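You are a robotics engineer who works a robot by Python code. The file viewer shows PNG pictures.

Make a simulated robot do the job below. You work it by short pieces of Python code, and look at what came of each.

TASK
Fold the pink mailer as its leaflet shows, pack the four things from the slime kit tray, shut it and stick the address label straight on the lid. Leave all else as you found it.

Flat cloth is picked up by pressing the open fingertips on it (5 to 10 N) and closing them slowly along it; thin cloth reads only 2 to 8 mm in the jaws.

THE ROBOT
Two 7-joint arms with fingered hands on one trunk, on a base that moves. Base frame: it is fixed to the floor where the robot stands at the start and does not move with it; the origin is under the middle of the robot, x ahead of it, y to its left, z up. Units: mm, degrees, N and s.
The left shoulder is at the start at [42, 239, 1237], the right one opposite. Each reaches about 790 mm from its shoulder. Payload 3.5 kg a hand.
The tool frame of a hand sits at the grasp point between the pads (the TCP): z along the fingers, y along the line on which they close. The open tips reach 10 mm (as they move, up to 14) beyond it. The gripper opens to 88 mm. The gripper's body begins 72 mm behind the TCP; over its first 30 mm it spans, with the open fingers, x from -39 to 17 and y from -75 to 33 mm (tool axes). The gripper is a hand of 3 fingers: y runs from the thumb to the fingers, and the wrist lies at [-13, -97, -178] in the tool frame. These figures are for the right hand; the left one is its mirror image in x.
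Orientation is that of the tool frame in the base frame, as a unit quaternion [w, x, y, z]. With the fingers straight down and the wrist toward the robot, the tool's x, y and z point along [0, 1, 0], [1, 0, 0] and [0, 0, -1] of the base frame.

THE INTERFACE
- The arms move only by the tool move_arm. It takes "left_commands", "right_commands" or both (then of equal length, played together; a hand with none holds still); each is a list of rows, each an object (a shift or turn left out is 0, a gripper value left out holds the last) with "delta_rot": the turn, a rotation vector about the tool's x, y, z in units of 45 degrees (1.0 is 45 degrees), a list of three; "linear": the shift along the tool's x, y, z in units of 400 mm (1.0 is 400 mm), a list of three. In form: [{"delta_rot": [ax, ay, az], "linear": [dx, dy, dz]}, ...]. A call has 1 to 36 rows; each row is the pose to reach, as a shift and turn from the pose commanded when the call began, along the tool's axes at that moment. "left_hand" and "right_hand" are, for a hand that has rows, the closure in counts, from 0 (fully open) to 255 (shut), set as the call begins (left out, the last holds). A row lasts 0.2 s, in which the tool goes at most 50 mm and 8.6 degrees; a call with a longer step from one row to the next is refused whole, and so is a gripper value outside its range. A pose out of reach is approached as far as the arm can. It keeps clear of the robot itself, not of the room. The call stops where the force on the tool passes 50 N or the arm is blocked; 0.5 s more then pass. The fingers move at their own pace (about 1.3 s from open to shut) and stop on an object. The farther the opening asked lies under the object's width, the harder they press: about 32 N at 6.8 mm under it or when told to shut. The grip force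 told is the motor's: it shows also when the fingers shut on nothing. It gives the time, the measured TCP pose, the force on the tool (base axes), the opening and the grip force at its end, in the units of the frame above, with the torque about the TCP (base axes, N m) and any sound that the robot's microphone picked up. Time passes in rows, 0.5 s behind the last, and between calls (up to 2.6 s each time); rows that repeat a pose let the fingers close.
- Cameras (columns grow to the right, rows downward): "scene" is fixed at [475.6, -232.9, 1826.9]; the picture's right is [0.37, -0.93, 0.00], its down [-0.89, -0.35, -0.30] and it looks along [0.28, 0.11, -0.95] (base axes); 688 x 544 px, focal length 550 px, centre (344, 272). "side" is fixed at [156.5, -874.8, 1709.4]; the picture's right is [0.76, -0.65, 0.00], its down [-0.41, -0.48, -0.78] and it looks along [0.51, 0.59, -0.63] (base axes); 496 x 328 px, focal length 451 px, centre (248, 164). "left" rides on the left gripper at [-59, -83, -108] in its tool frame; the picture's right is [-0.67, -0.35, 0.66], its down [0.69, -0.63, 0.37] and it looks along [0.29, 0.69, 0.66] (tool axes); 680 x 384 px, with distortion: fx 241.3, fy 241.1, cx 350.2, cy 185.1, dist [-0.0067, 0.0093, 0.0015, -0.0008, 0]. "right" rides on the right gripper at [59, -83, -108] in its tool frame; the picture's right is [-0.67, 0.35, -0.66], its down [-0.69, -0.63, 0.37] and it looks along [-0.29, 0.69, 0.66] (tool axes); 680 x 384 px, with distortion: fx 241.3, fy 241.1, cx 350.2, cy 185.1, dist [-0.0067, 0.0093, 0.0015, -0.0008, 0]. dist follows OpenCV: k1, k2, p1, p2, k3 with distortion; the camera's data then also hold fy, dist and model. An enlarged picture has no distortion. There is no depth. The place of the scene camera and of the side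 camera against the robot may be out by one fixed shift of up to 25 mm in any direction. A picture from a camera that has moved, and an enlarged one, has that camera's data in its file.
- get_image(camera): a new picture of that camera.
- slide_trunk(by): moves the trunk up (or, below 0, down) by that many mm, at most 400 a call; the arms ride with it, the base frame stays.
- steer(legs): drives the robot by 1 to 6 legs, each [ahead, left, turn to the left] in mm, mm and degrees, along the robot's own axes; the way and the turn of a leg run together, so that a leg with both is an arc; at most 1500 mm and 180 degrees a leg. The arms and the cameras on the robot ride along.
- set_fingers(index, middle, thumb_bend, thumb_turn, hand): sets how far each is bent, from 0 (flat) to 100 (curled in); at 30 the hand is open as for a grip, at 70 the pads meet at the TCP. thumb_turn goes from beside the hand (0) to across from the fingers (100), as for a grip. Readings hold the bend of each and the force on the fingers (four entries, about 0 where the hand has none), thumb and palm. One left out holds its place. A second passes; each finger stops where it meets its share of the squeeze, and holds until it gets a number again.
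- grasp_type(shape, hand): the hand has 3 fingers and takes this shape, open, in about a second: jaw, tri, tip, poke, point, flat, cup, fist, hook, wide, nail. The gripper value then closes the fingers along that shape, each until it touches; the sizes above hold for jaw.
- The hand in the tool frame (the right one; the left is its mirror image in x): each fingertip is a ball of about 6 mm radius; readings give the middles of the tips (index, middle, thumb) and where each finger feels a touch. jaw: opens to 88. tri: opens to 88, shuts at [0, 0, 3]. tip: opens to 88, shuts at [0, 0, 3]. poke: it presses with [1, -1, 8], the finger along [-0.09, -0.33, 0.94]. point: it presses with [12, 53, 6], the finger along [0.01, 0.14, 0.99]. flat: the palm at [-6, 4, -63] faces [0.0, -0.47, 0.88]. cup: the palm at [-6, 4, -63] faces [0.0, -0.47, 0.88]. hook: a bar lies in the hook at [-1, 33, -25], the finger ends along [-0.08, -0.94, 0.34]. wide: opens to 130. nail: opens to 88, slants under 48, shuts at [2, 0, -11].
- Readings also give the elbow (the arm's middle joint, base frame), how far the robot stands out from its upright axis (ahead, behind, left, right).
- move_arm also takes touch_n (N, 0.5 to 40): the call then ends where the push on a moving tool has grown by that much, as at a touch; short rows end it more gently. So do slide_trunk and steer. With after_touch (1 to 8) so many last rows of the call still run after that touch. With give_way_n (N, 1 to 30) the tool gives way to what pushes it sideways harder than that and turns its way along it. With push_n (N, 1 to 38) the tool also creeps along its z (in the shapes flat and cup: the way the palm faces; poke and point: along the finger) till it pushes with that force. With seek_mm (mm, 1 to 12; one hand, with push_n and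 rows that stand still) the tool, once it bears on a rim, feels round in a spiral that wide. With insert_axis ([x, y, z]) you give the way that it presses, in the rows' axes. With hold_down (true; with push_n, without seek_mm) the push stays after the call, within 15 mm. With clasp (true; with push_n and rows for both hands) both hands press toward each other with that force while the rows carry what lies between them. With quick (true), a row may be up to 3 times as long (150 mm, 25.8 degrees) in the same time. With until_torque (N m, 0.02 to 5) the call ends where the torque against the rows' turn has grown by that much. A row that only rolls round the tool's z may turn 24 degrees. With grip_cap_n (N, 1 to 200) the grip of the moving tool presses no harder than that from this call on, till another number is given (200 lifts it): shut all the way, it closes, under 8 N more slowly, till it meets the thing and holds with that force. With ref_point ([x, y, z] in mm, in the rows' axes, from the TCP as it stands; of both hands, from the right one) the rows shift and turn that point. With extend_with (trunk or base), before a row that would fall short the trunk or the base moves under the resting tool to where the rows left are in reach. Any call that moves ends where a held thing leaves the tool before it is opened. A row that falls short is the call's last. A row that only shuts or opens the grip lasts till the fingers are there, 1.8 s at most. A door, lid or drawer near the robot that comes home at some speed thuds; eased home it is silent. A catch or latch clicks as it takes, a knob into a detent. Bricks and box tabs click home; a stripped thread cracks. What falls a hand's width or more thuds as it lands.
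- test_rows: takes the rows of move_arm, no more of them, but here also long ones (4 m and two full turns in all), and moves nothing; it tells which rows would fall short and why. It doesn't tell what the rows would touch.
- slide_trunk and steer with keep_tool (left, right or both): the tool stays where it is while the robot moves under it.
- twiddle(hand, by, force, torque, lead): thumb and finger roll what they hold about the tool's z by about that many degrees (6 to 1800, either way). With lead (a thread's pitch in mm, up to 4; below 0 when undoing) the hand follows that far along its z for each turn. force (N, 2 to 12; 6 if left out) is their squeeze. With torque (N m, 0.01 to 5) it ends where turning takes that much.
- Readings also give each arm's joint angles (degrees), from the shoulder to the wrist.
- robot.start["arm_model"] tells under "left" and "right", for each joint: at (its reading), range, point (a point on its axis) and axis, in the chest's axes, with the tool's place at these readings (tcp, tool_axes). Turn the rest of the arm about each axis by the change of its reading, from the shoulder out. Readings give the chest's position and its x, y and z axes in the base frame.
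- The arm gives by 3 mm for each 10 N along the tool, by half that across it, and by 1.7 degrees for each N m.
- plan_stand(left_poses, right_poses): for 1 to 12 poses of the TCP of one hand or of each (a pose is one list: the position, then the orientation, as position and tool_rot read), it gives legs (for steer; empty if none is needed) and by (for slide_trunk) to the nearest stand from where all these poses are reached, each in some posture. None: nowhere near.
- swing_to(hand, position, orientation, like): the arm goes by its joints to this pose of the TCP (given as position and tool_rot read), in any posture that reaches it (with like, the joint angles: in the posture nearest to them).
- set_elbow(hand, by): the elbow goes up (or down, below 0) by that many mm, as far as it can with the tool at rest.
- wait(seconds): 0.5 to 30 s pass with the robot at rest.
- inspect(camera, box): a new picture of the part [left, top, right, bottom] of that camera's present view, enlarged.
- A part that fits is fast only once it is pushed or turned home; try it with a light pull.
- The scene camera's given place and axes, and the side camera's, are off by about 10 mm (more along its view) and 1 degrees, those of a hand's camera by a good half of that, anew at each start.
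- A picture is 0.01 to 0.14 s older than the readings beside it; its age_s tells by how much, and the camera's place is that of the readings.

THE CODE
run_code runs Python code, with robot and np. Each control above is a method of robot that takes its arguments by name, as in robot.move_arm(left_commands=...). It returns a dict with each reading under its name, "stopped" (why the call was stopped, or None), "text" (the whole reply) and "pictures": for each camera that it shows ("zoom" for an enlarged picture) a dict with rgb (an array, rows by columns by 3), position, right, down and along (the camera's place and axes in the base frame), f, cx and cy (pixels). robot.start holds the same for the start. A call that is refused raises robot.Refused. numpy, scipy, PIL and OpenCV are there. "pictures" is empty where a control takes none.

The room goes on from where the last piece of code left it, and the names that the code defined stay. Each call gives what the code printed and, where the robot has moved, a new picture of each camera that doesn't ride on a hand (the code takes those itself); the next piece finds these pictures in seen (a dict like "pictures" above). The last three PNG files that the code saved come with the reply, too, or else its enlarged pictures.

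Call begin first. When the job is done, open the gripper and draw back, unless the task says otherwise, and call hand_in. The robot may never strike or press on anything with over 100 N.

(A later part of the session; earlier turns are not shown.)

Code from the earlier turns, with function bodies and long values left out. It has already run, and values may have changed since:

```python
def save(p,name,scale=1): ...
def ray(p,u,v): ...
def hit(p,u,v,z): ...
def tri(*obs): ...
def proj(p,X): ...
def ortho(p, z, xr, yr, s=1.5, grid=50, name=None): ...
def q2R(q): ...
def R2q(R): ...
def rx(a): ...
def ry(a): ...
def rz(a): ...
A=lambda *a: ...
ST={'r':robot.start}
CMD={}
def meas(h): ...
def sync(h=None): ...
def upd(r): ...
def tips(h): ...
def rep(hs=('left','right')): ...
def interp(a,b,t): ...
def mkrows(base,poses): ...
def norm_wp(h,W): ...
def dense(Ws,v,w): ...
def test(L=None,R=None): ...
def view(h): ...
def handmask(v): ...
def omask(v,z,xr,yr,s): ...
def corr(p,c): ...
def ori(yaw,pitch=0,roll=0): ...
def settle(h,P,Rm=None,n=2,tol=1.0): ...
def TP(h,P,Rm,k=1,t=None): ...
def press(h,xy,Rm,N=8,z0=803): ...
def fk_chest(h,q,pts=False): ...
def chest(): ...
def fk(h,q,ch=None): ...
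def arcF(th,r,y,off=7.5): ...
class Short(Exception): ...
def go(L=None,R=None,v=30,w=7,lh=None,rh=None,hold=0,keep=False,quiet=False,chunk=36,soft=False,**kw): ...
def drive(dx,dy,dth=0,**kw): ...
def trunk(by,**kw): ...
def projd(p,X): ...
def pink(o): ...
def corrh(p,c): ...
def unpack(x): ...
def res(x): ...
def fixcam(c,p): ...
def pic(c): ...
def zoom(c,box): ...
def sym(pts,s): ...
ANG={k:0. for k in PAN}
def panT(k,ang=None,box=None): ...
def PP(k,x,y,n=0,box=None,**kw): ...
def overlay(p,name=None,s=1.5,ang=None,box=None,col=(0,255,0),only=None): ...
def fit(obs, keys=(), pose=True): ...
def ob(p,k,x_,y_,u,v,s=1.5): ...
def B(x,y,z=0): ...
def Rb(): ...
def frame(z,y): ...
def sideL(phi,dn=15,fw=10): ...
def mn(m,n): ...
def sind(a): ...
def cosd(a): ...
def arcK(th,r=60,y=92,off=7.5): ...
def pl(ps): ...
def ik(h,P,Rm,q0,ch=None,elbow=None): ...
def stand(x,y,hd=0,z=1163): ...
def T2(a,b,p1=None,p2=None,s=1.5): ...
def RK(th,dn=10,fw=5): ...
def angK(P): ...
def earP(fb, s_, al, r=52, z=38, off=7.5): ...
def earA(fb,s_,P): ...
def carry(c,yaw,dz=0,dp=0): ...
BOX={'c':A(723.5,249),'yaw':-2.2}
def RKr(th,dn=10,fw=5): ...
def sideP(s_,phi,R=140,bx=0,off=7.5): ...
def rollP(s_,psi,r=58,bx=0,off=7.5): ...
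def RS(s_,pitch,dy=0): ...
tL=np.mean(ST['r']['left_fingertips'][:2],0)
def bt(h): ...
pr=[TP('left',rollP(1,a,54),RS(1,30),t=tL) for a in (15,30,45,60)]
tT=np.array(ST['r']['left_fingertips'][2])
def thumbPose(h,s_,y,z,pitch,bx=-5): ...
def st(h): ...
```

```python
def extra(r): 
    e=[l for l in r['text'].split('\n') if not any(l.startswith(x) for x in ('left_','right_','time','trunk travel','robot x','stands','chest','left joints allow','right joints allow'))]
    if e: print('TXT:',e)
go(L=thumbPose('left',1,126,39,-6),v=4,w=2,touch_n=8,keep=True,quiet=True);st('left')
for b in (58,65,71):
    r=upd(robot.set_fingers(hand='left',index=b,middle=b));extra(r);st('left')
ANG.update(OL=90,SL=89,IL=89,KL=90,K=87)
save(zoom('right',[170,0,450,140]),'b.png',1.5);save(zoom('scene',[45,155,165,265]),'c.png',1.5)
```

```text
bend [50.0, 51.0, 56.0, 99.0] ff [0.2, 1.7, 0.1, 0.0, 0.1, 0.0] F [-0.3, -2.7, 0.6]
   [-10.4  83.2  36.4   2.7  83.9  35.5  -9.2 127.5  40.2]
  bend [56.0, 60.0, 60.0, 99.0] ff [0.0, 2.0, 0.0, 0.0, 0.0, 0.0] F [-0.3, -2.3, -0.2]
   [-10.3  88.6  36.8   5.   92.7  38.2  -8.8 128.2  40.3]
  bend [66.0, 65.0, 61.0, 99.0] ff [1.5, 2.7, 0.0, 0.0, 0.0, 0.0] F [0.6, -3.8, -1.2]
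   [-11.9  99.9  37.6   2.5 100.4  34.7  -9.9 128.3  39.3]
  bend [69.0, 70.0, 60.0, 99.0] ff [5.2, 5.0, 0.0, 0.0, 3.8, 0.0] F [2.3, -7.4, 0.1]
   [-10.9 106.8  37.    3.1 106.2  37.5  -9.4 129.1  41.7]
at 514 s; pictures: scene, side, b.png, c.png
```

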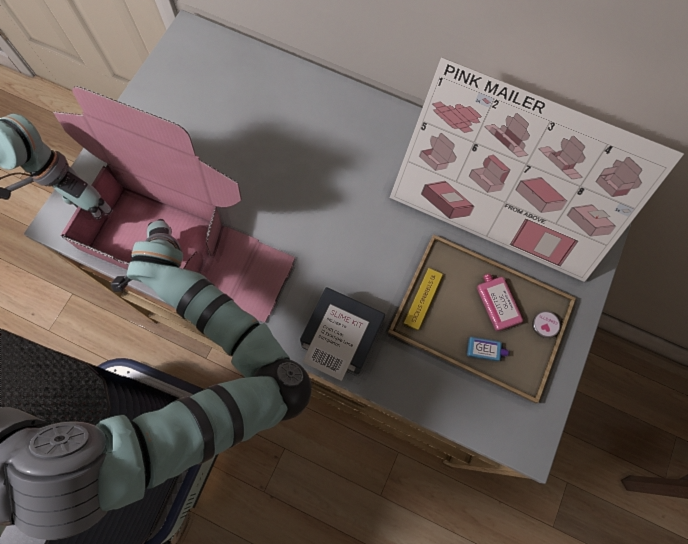

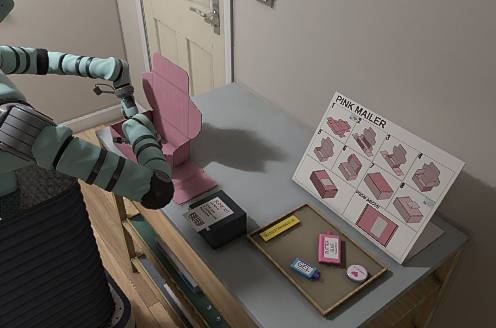

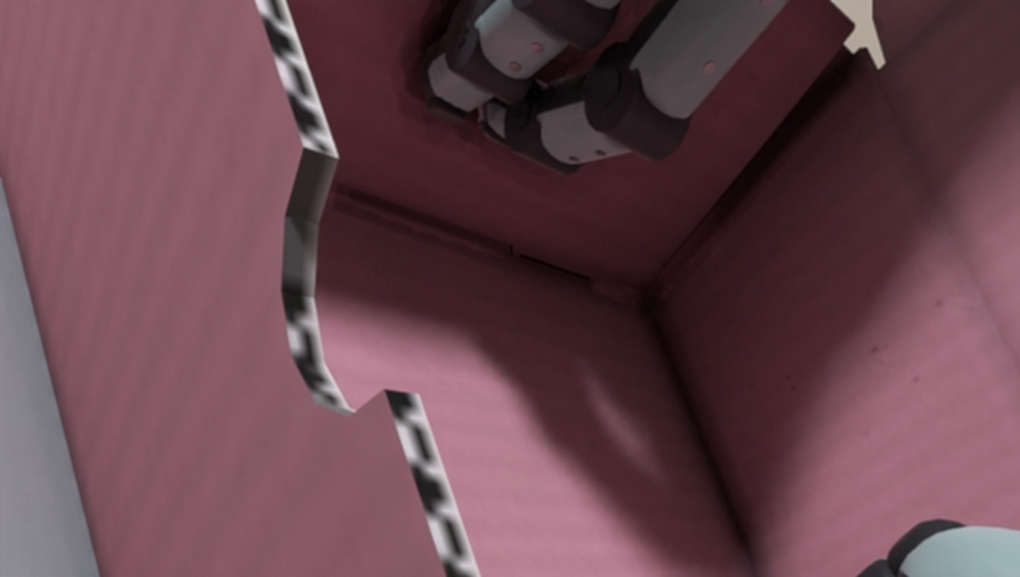

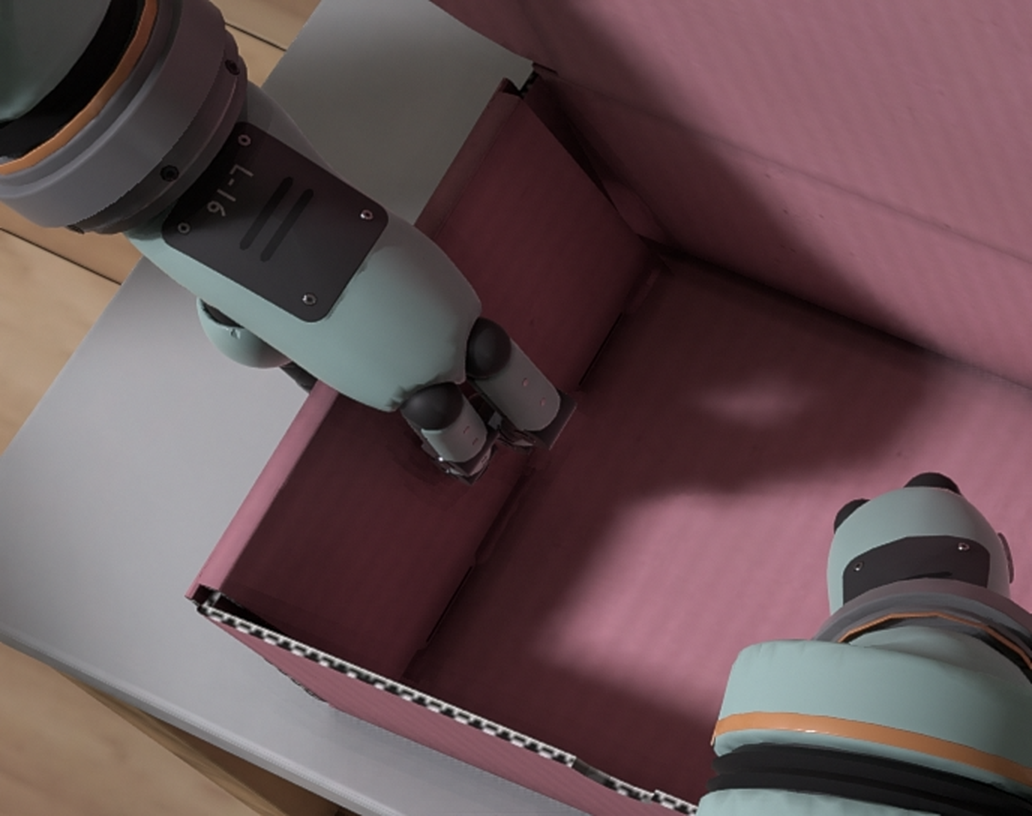

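```python
r=upd(robot.set_fingers(hand='left',index=75,middle=75,thumb_bend=66));extra(r);st('left');print(r['left_gripper_width'],r.get('left_touch'))
save(zoom('right',[240,20,400,110]),'b.png',1.5);save(zoom('scene',[45,155,165,265]),'c.png',1.5)
```

```text
bend [69.0, 70.0, 68.0, 99.0] ff [1.9, 5.4, 0.0, 0.0, 4.8, 0.0] F [1.1, -2.9, -0.5]
   [-10.4 104.8  36.8   3.2 105.8  38.1  -9.1 127.   38.3]
8.5 [[-4.6, 3.4, 3.4], [9.1, 2.4, 2.9], [-4.2, -10.8, 4.0]]
at 515 s; pictures: scene, side, b.png, c.png
```

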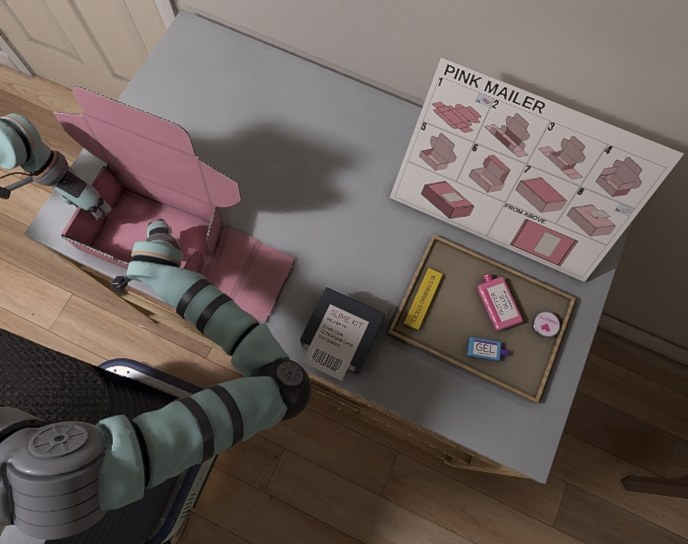

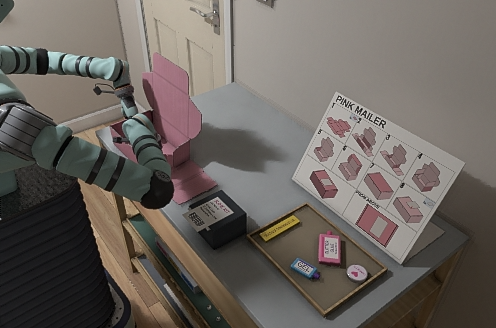

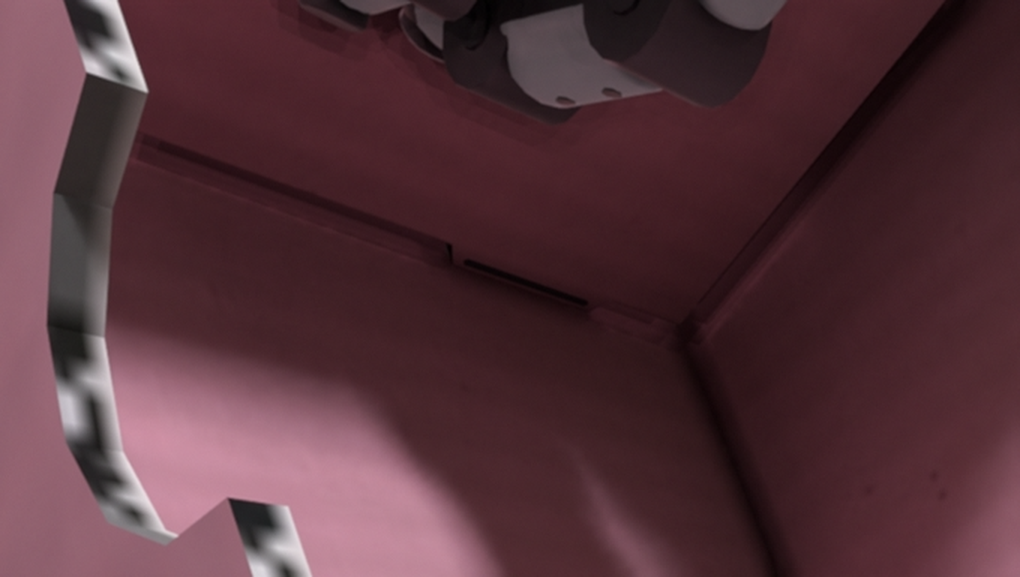

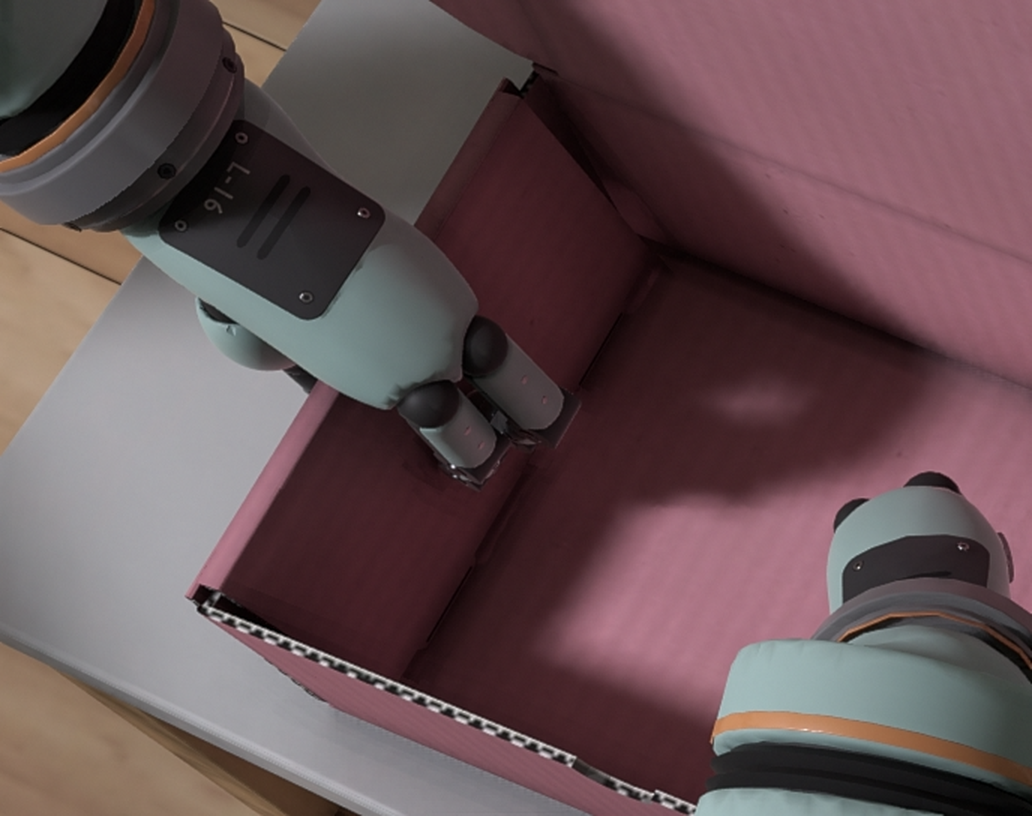

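```python
p,R_=CMD['left']
r=go(L=(p+Rb()@A(0,2.5,0),R_),lh=255,grip_cap_n=25,hold=6,keep=True);st('left');print(r['left_gripper_width'],r['left_gripper_force'],r.get('left_touch'))
print([k for k in r.keys()])
save(zoom('right',[240,20,400,110]),'b.png',1.5);save(zoom('scene',[45,155,165,265]),'c.png',1.5)
```

```text
left p [719.2 361.8 819.8] err [-4.8  3.2  0.1] rerr 0.8 F [0.8 0.8 0. ] w 4.1 ff [15.2, 8.6, 0.0, 0.1, 24.0, 0.0]
  bend [70.0, 70.0, 67.0, 100.0] ff [15.2, 8.6, 0.0, 0.1, 24.0, 0.0] F [0.8, 0.8, 0.0]
   [-11.7 106.9  37.7   3.3 106.2  38.1  -8.4 125.9  39.9]
4.1 24.9 [[-4.4, 3.0, 3.1], [10.1, 3.3, 2.4], [-2.2, -7.5, 3.3]]
['stopped', 'text', 'time', 'left_position', 'left_tool_rot', 'left_contact_force', 'left_mean force', 'left_torque', 'left_gripper_width', 'left_gripper_force', 'left_shape', 'left_bend', 'left_finger forces', 'left_fingertips', 'left_touch', 'left_joint angles', 'left_elbow', 'right_position', 'right_tool_rot', 'right_contact_force', 'right_mean force', 'right_still pressing with', 'right_torque', 'right_gripper_width', 'right_gripper_force', 'right_shape', 'right_bend', 'right_finger forces', 'right_fingertips', 'right_touch', 'right_joint angles', 'right_elbow', "left joints allow a turn about the tool's z of", 'trunk travel left (down, up)', 'robot x, y, heading', 'stands out', 'chest position', 'chest axes', 'pictures']
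at 517 s; pictures: scene, side, b.png, c.png
```

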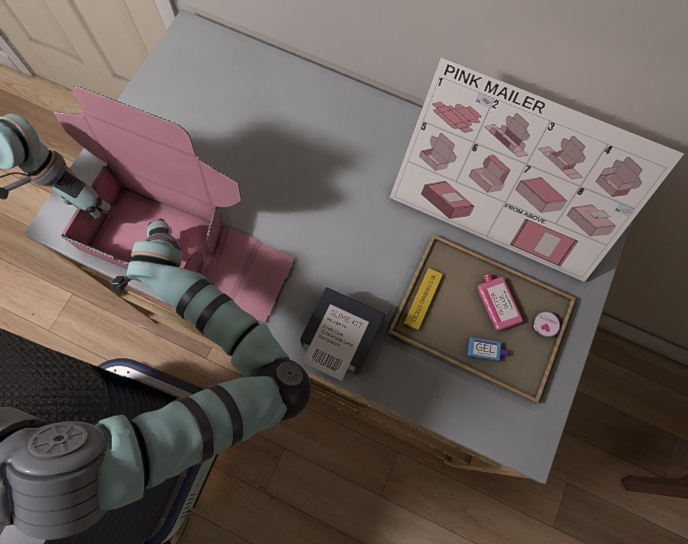

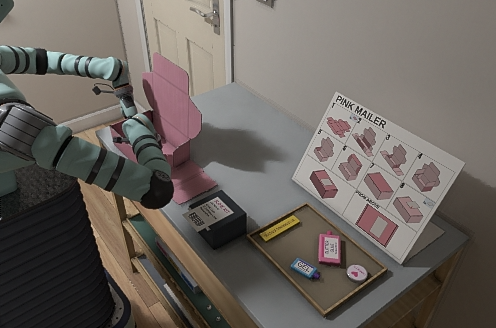

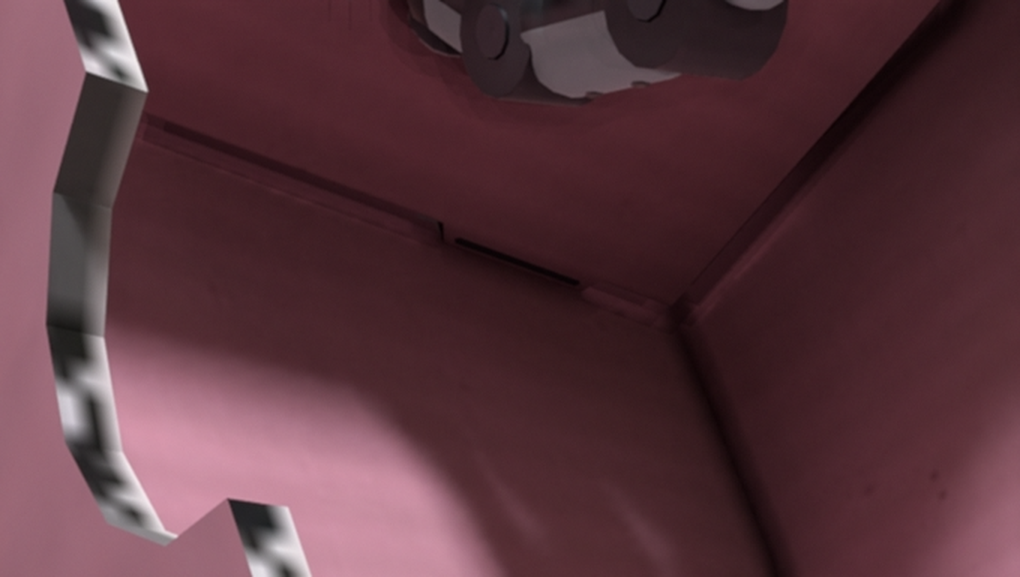

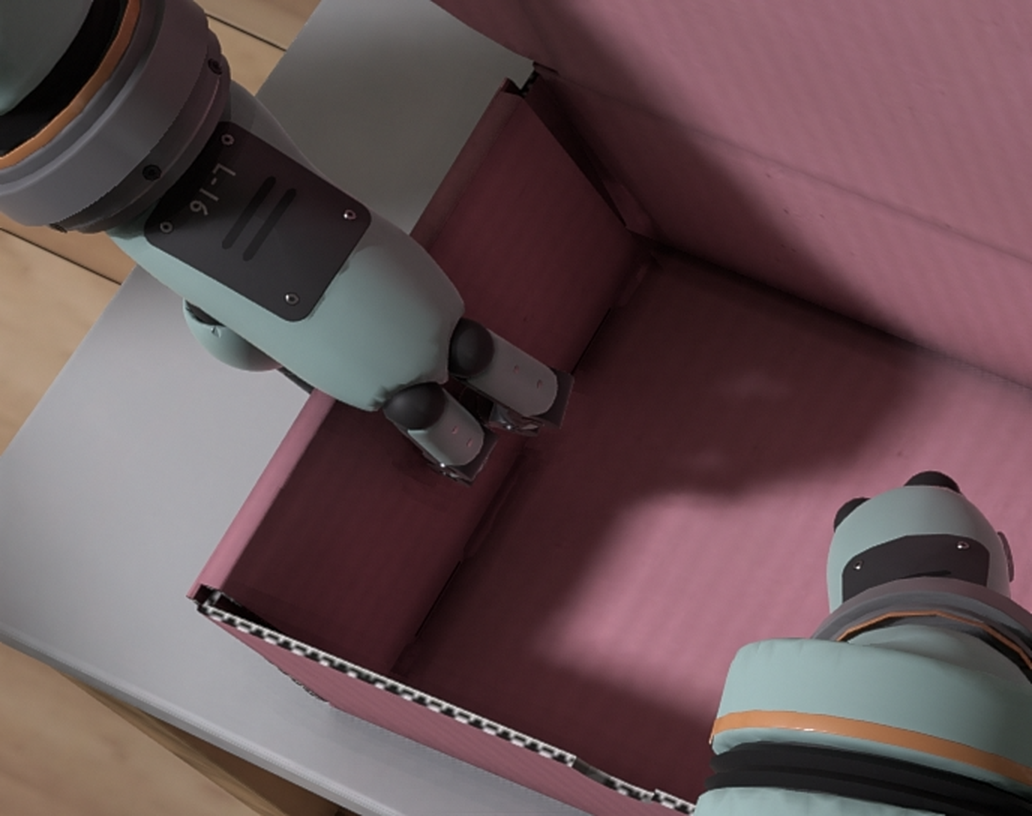

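```python
for i in range(2):
    p,R_=CMD['left']
    r=go(L=(p+A(0,0,-2.5),R_),v=1.5,hold=2,keep=True);st('left')
print(r['text'])
save(zoom('right',[240,20,400,110]),'b.png',1.5);save(zoom('scene',[45,155,165,265]),'c.png',1.5)
```

```text
left p [719.2 362.3 819.7] err [-4.8  3.7  2.5] rerr 0.8 F [0.  1.7 4.8] w 4.0 ff [14.0, 11.2, 0.0, 0.0, 26.7, 0.1]
  bend [70.0, 70.0, 66.0, 100.0] ff [14.0, 11.2, 0.0, 0.0, 26.7, 0.1] F [0.0, 1.7, 4.8]
   [-11.4 108.5  37.5   5.1 107.9  37.7  -8.4 126.4  39.8]
left p [719.5 362.2 819.4] err [-4.5  3.6  4.7] rerr 0.7 F [ 0.5  2.8 10.4] w 4.0 ff [14.3, 9.8, 0.0, 0.1, 27.4, 0.1]
  bend [71.0, 70.0, 66.0, 100.0] ff [14.3, 9.8, 0.0, 0.1, 27.4, 0.1] F [0.5, 2.8, 10.4]
   [-11.  108.3  37.2   5.5 107.9  37.4  -8.2 126.3  39.5]
time: 519.2
left_position: [719.5, 362.2, 819.4]
left_tool_rot: [-0.049, 0.998, -0.024, 0.003]
left_contact_force: [0.5, 2.8, 10.4]
left_mean force: [0.77, 3.01, 9.85]
left_torque: [-0.01, -0.03, -0.16]
left_gripper_width: 4.0
left_gripper_force: 24.7
left_shape: jaw
left_bend: [71.0, 70.0, 66.0, 100.0]
left_finger forces: [14.3, 9.8, 0.0, 0.1, 27.4, 0.1]
left_fingertips: [[-4.1, 6.0, 2.6], [12.4, 6.3, 2.4], [-1.4, -12.1, 2.1]]
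left_touch: [[-4.4, 3.4, 2.9], [13.1, 3.4, 4.9], [-1.8, -8.6, 3.0]]
left_joint angles: [56.1, 44.2, -53.4, 100.3, 103.7, -79.1, -13.7]
left_elbow: [571.9, 673.7, 1003.3]
right_position: [710.8, 207.8, 790.0]
right_tool_rot: [0.0, 0.461, 0.887, 0.004]
right_contact_force: [-8.5, -2.8, 31.4]
right_mean force: [-8.43, -3.13, 31.96]
right_still pressing with: 27
right_torque: [0.05, 0.18, 0.05]
right_gripper_width: 0.0
right_gripper_force: 0.1
right_shape: poke
right_bend: [73.0, 93.0, 100.0, 100.0]
right_finger forces: [32.1, 0.0, 0.1, 0.1, 0.0, 0.0]
right_fingertips: [[2.3, -2.5, 0.6], [-8.1, -2.9, -40.8], [5.5, -2.2, -33.9]]
right_touch: [[4.5, -0.5, 8.1], -, -]
right_joint angles: [47.8, 46.5, -59.9, 116.8, 52.1, -72.9, 63.6]
right_elbow: [532.5, -126.3, 980.2]
left joints allow a turn about the tool's z of: [230.0, -140.0]
trunk travel left (down, up): [-216.0, 238.0]
robot x, y, heading: [277.2, 288.7, -0.1]
stands out: [515.0, 248.0, 462.0, 476.0]
chest position: [286.8, 285.0, 1138.7]
chest axes: [[0.989, -0.0079, -0.1476], [0.0079, 1.0, -0.0005], [0.1476, -0.0007, 0.9891]]
at 519 s; pictures: scene, side, b.png, c.png
```

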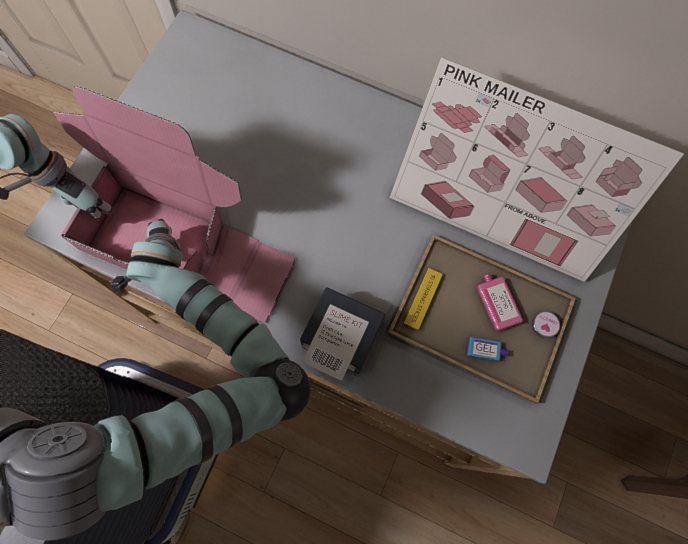

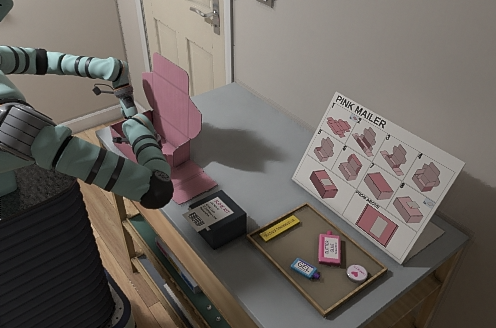

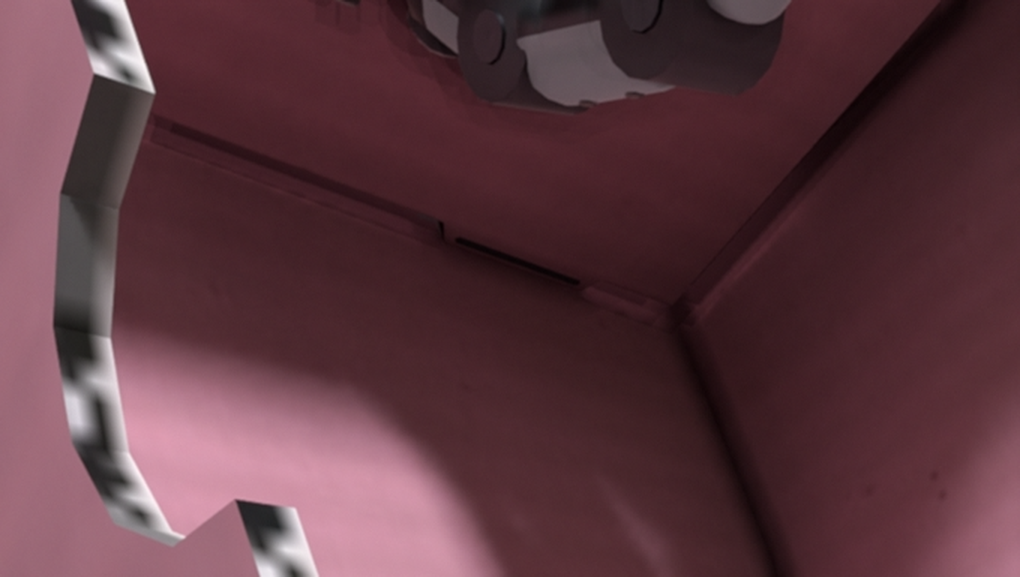

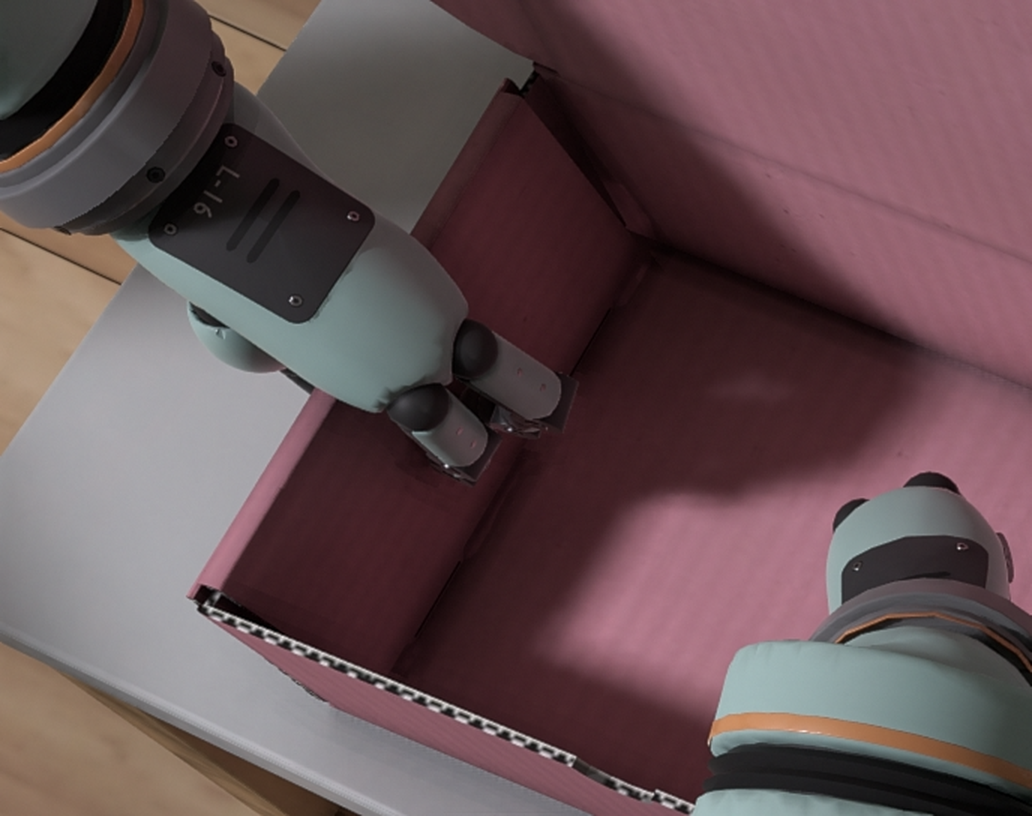

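```python
p,R_=CMD['left']
r=go(L=(p+A(0,0,5),R_),v=2.5,hold=1,keep=True,quiet=True)
r=upd(robot.set_fingers(hand='left',index=58,middle=58));extra(r);st('left')
save(zoom('right',[240,20,400,110]),'b.png',1.5);save(zoom('scene',[45,155,165,265]),'c.png',1.5)
```

```text
bend [58.0, 57.0, 65.0, 100.0] ff [0.0, 0.0, 0.0, 0.0, 1.3, 0.1] F [0.5, 0.7, -2.2]
   [-10.5  92.8  37.5   6.8  93.5  37.8  -9.1 128.9  39.9]
at 521 s; pictures: scene, side, b.png, c.png
```

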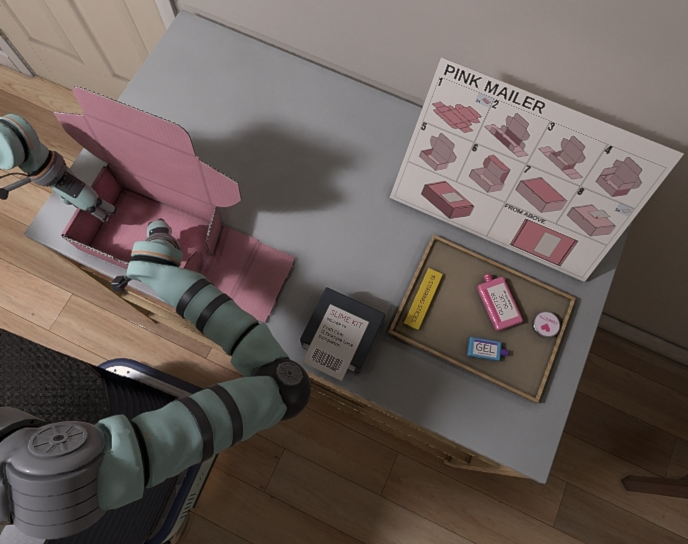

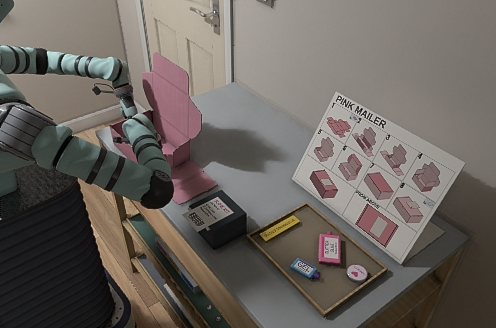

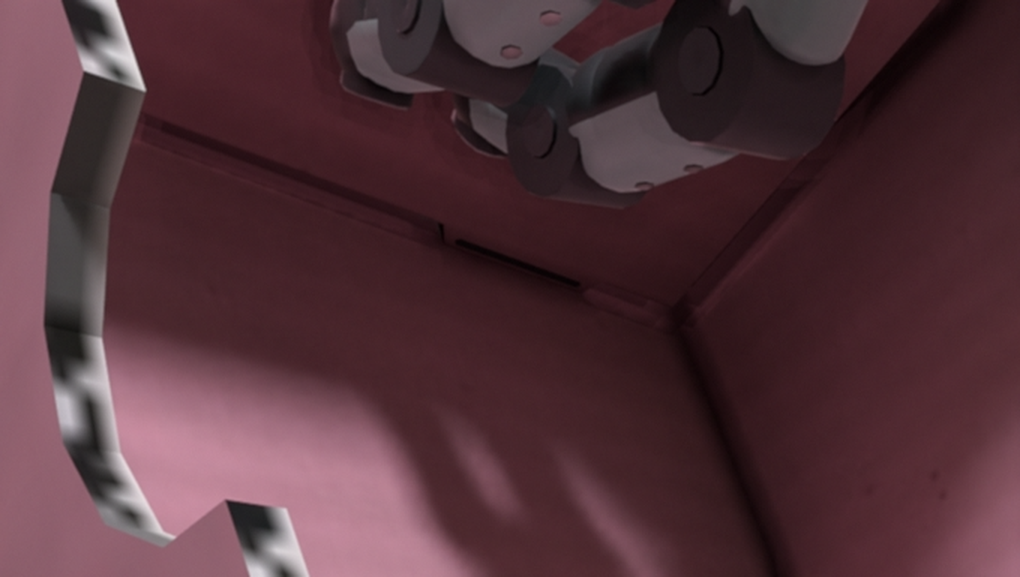

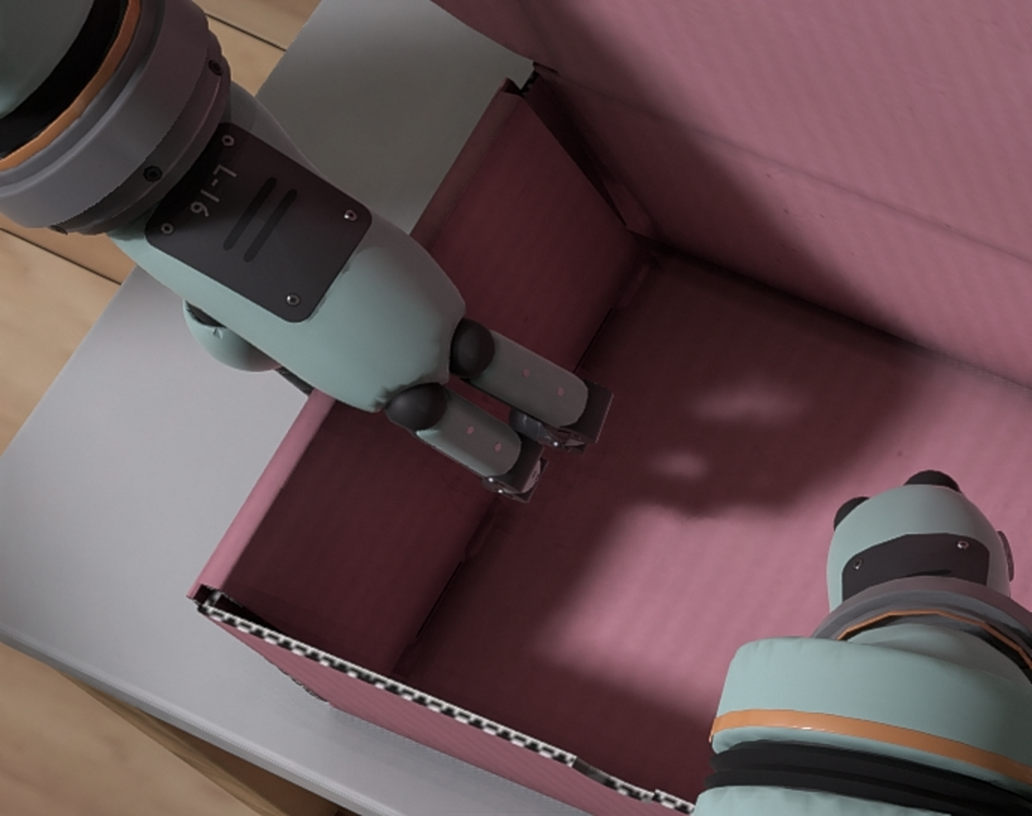

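```python
r=go(L=CMD['left'],lh=120,hold=4,keep=True);st('left')
go(L=[meas('left')[0]+A(-3,0,75)],v=12)
go(L=[(A(690,400,950),ori(-55))],v=20,hold=1)
ANG.update(OL=90,SL=90,IL=90,KL=90,FL=90,K=88,F=88);BOX={'c':A(722,250),'yaw':-1.5}
overlay(pic('left'),'a.png');Z=zoom('scene',[20,100,300,330]);overlay(Z,'c.png');save(zoom('right',[240,20,400,110]),'b.png',1.5)
```

```text
left p [719.  361.4 820.5] err [-5.   2.8  0.8] rerr 0.5 F [ 0.3  0.  -0.4] w 46.4 ff [0.1, 0.0, 0.1, 0.0, 0.0, 0.1]
  bend [49.0, 49.0, 49.0, 100.0] ff [0.1, 0.0, 0.1, 0.0, 0.0, 0.1] F [0.3, 0.0, -0.4]
   [-12.6  85.3  35.3   1.6  84.4  36.4  -7.  143.   42.4]
left p [715.4 361.4 894.9] err [-0.6  0.  -0.6] rerr 0.4 F [-0.2  0.3  0.9] w 46.4 ff [0.0, 0.0, 0.0, 0.0, 0.0, 0.0]
left p [691.3 397.8 951. ] err [ 1.3 -2.2  1. ] rerr 0.2 F [-0.4 -0.7 -0.8] w 46.4 ff [0.0, 0.1, 0.0, 0.1, 0.1, 0.1]
at 527 s; pictures: scene, side, a.png, c.png, b.png
```

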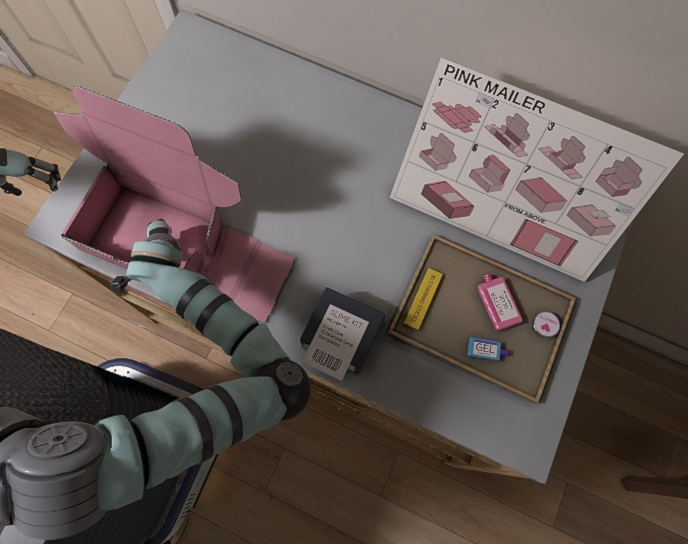

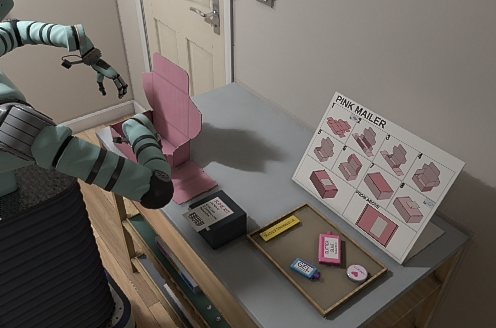

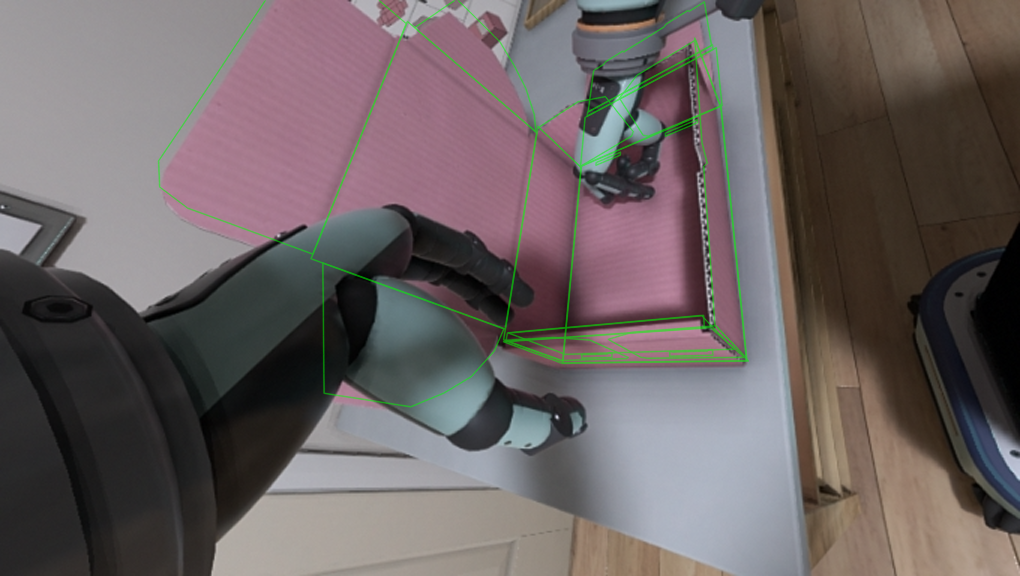

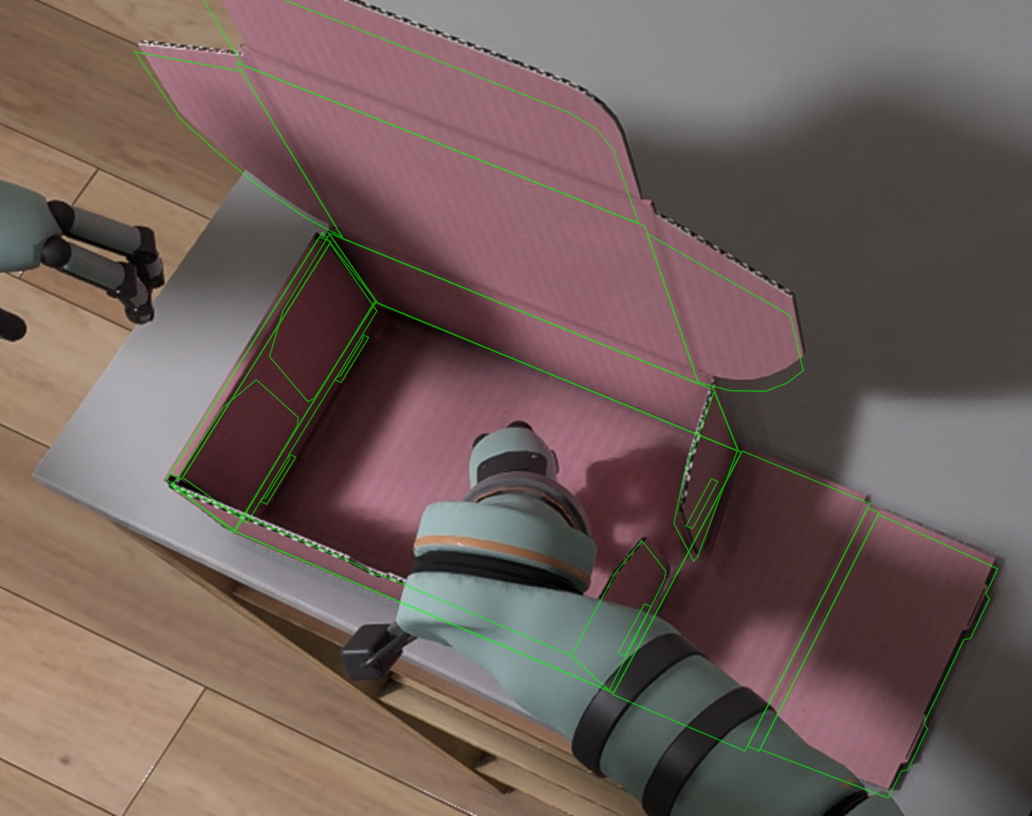

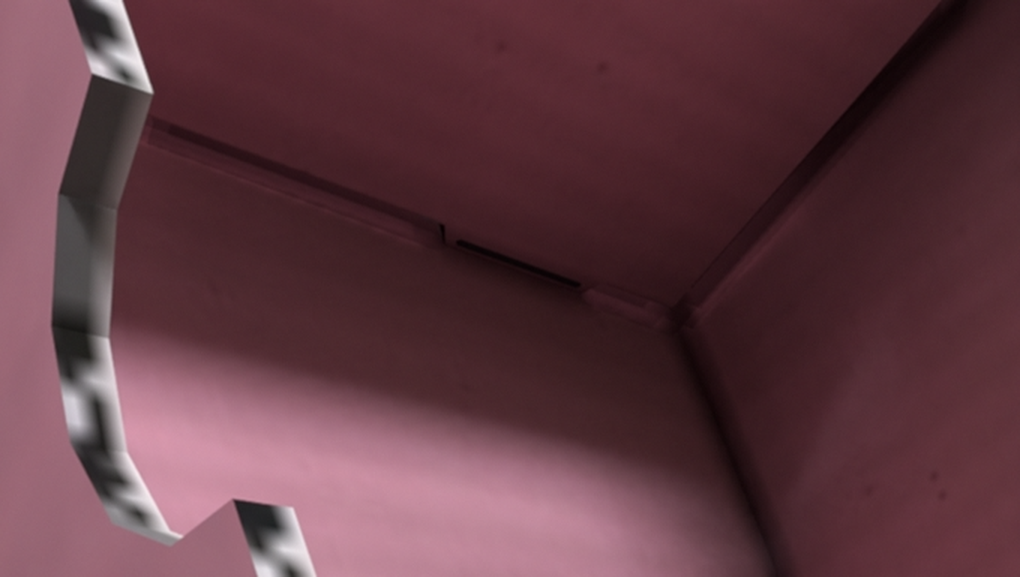

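```python
BOX={'c':A(722,250),'yaw':-1.0}
sync();p=meas('right')[0]
go(R=[p+A(0,0,30),p+A(-5,-10,135)],v=15,quiet=True)
drive(-90,-60)
go(R=(A(560,-60,960),ori(45)),quiet=True)
G=PP('F',-131,25);RG=ori(BOX['yaw']+3,0)
go(L=[(G+A(0,0,85),RG)],lh=110,hold=1)
settle('left',G+A(0,0,50),RG,2)
overlay(pic('left'),'a.png');
```

```text
[181.8, 229.0, -0.5] None [477.0, 264.0, 534.0, 496.0]
left p [640.5 277.3 921.4] err [-3.1  0.9  2.4] rerr 0.3 F [ 0.5 -0.9  0.2] w 49.5 ff [0.0, 0.0, 0.0, 0.0, 0.0, 0.0]
at 537 s; pictures: scene, side, a.png
```

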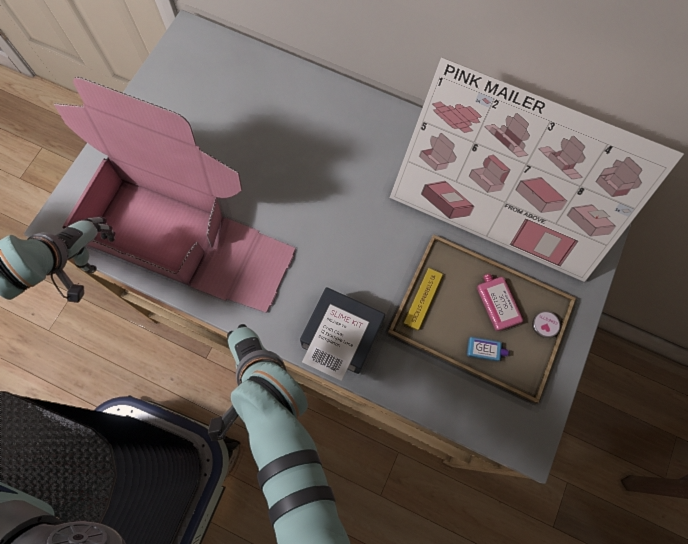

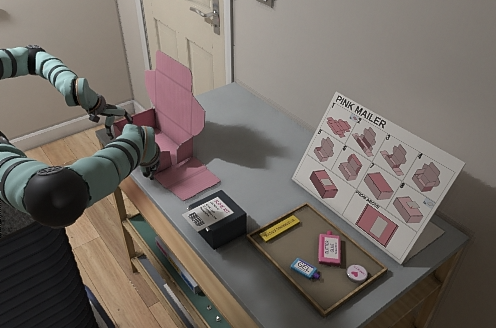

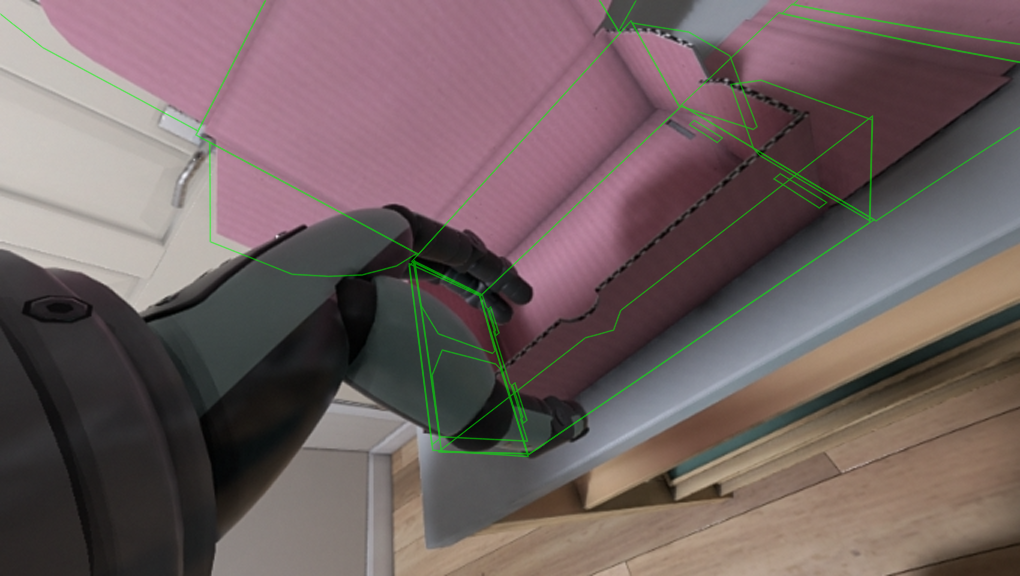

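```python
PL=pic('left')
fit([ob(PL,'F',-155,10,560,321),ob(PL,'F',-155,-10,598,291),ob(PL,'F',-155,-116,807,113),ob(PL,'base',40.5,-111.7,681,129),ob(PL,'OR',-78,-198,1010,76)],[])
G=PP('F',-131,25);RG=ori(BOX['yaw']+3,0)
settle('left',G+A(0,0,45),RG,2)
overlay(pic('left'),'a.png');Z=zoom('scene',[20,70,320,330]);overlay(Z,'c.png');
```

```text
box [738.3 257.5] yaw 0.2 {} res [ 1.2 -1.  -2.1  0.6  0.1 -1.3 -1.3  0.8  0.7  0.4]
at 539 s; pictures: scene, side, a.png, c.png
```

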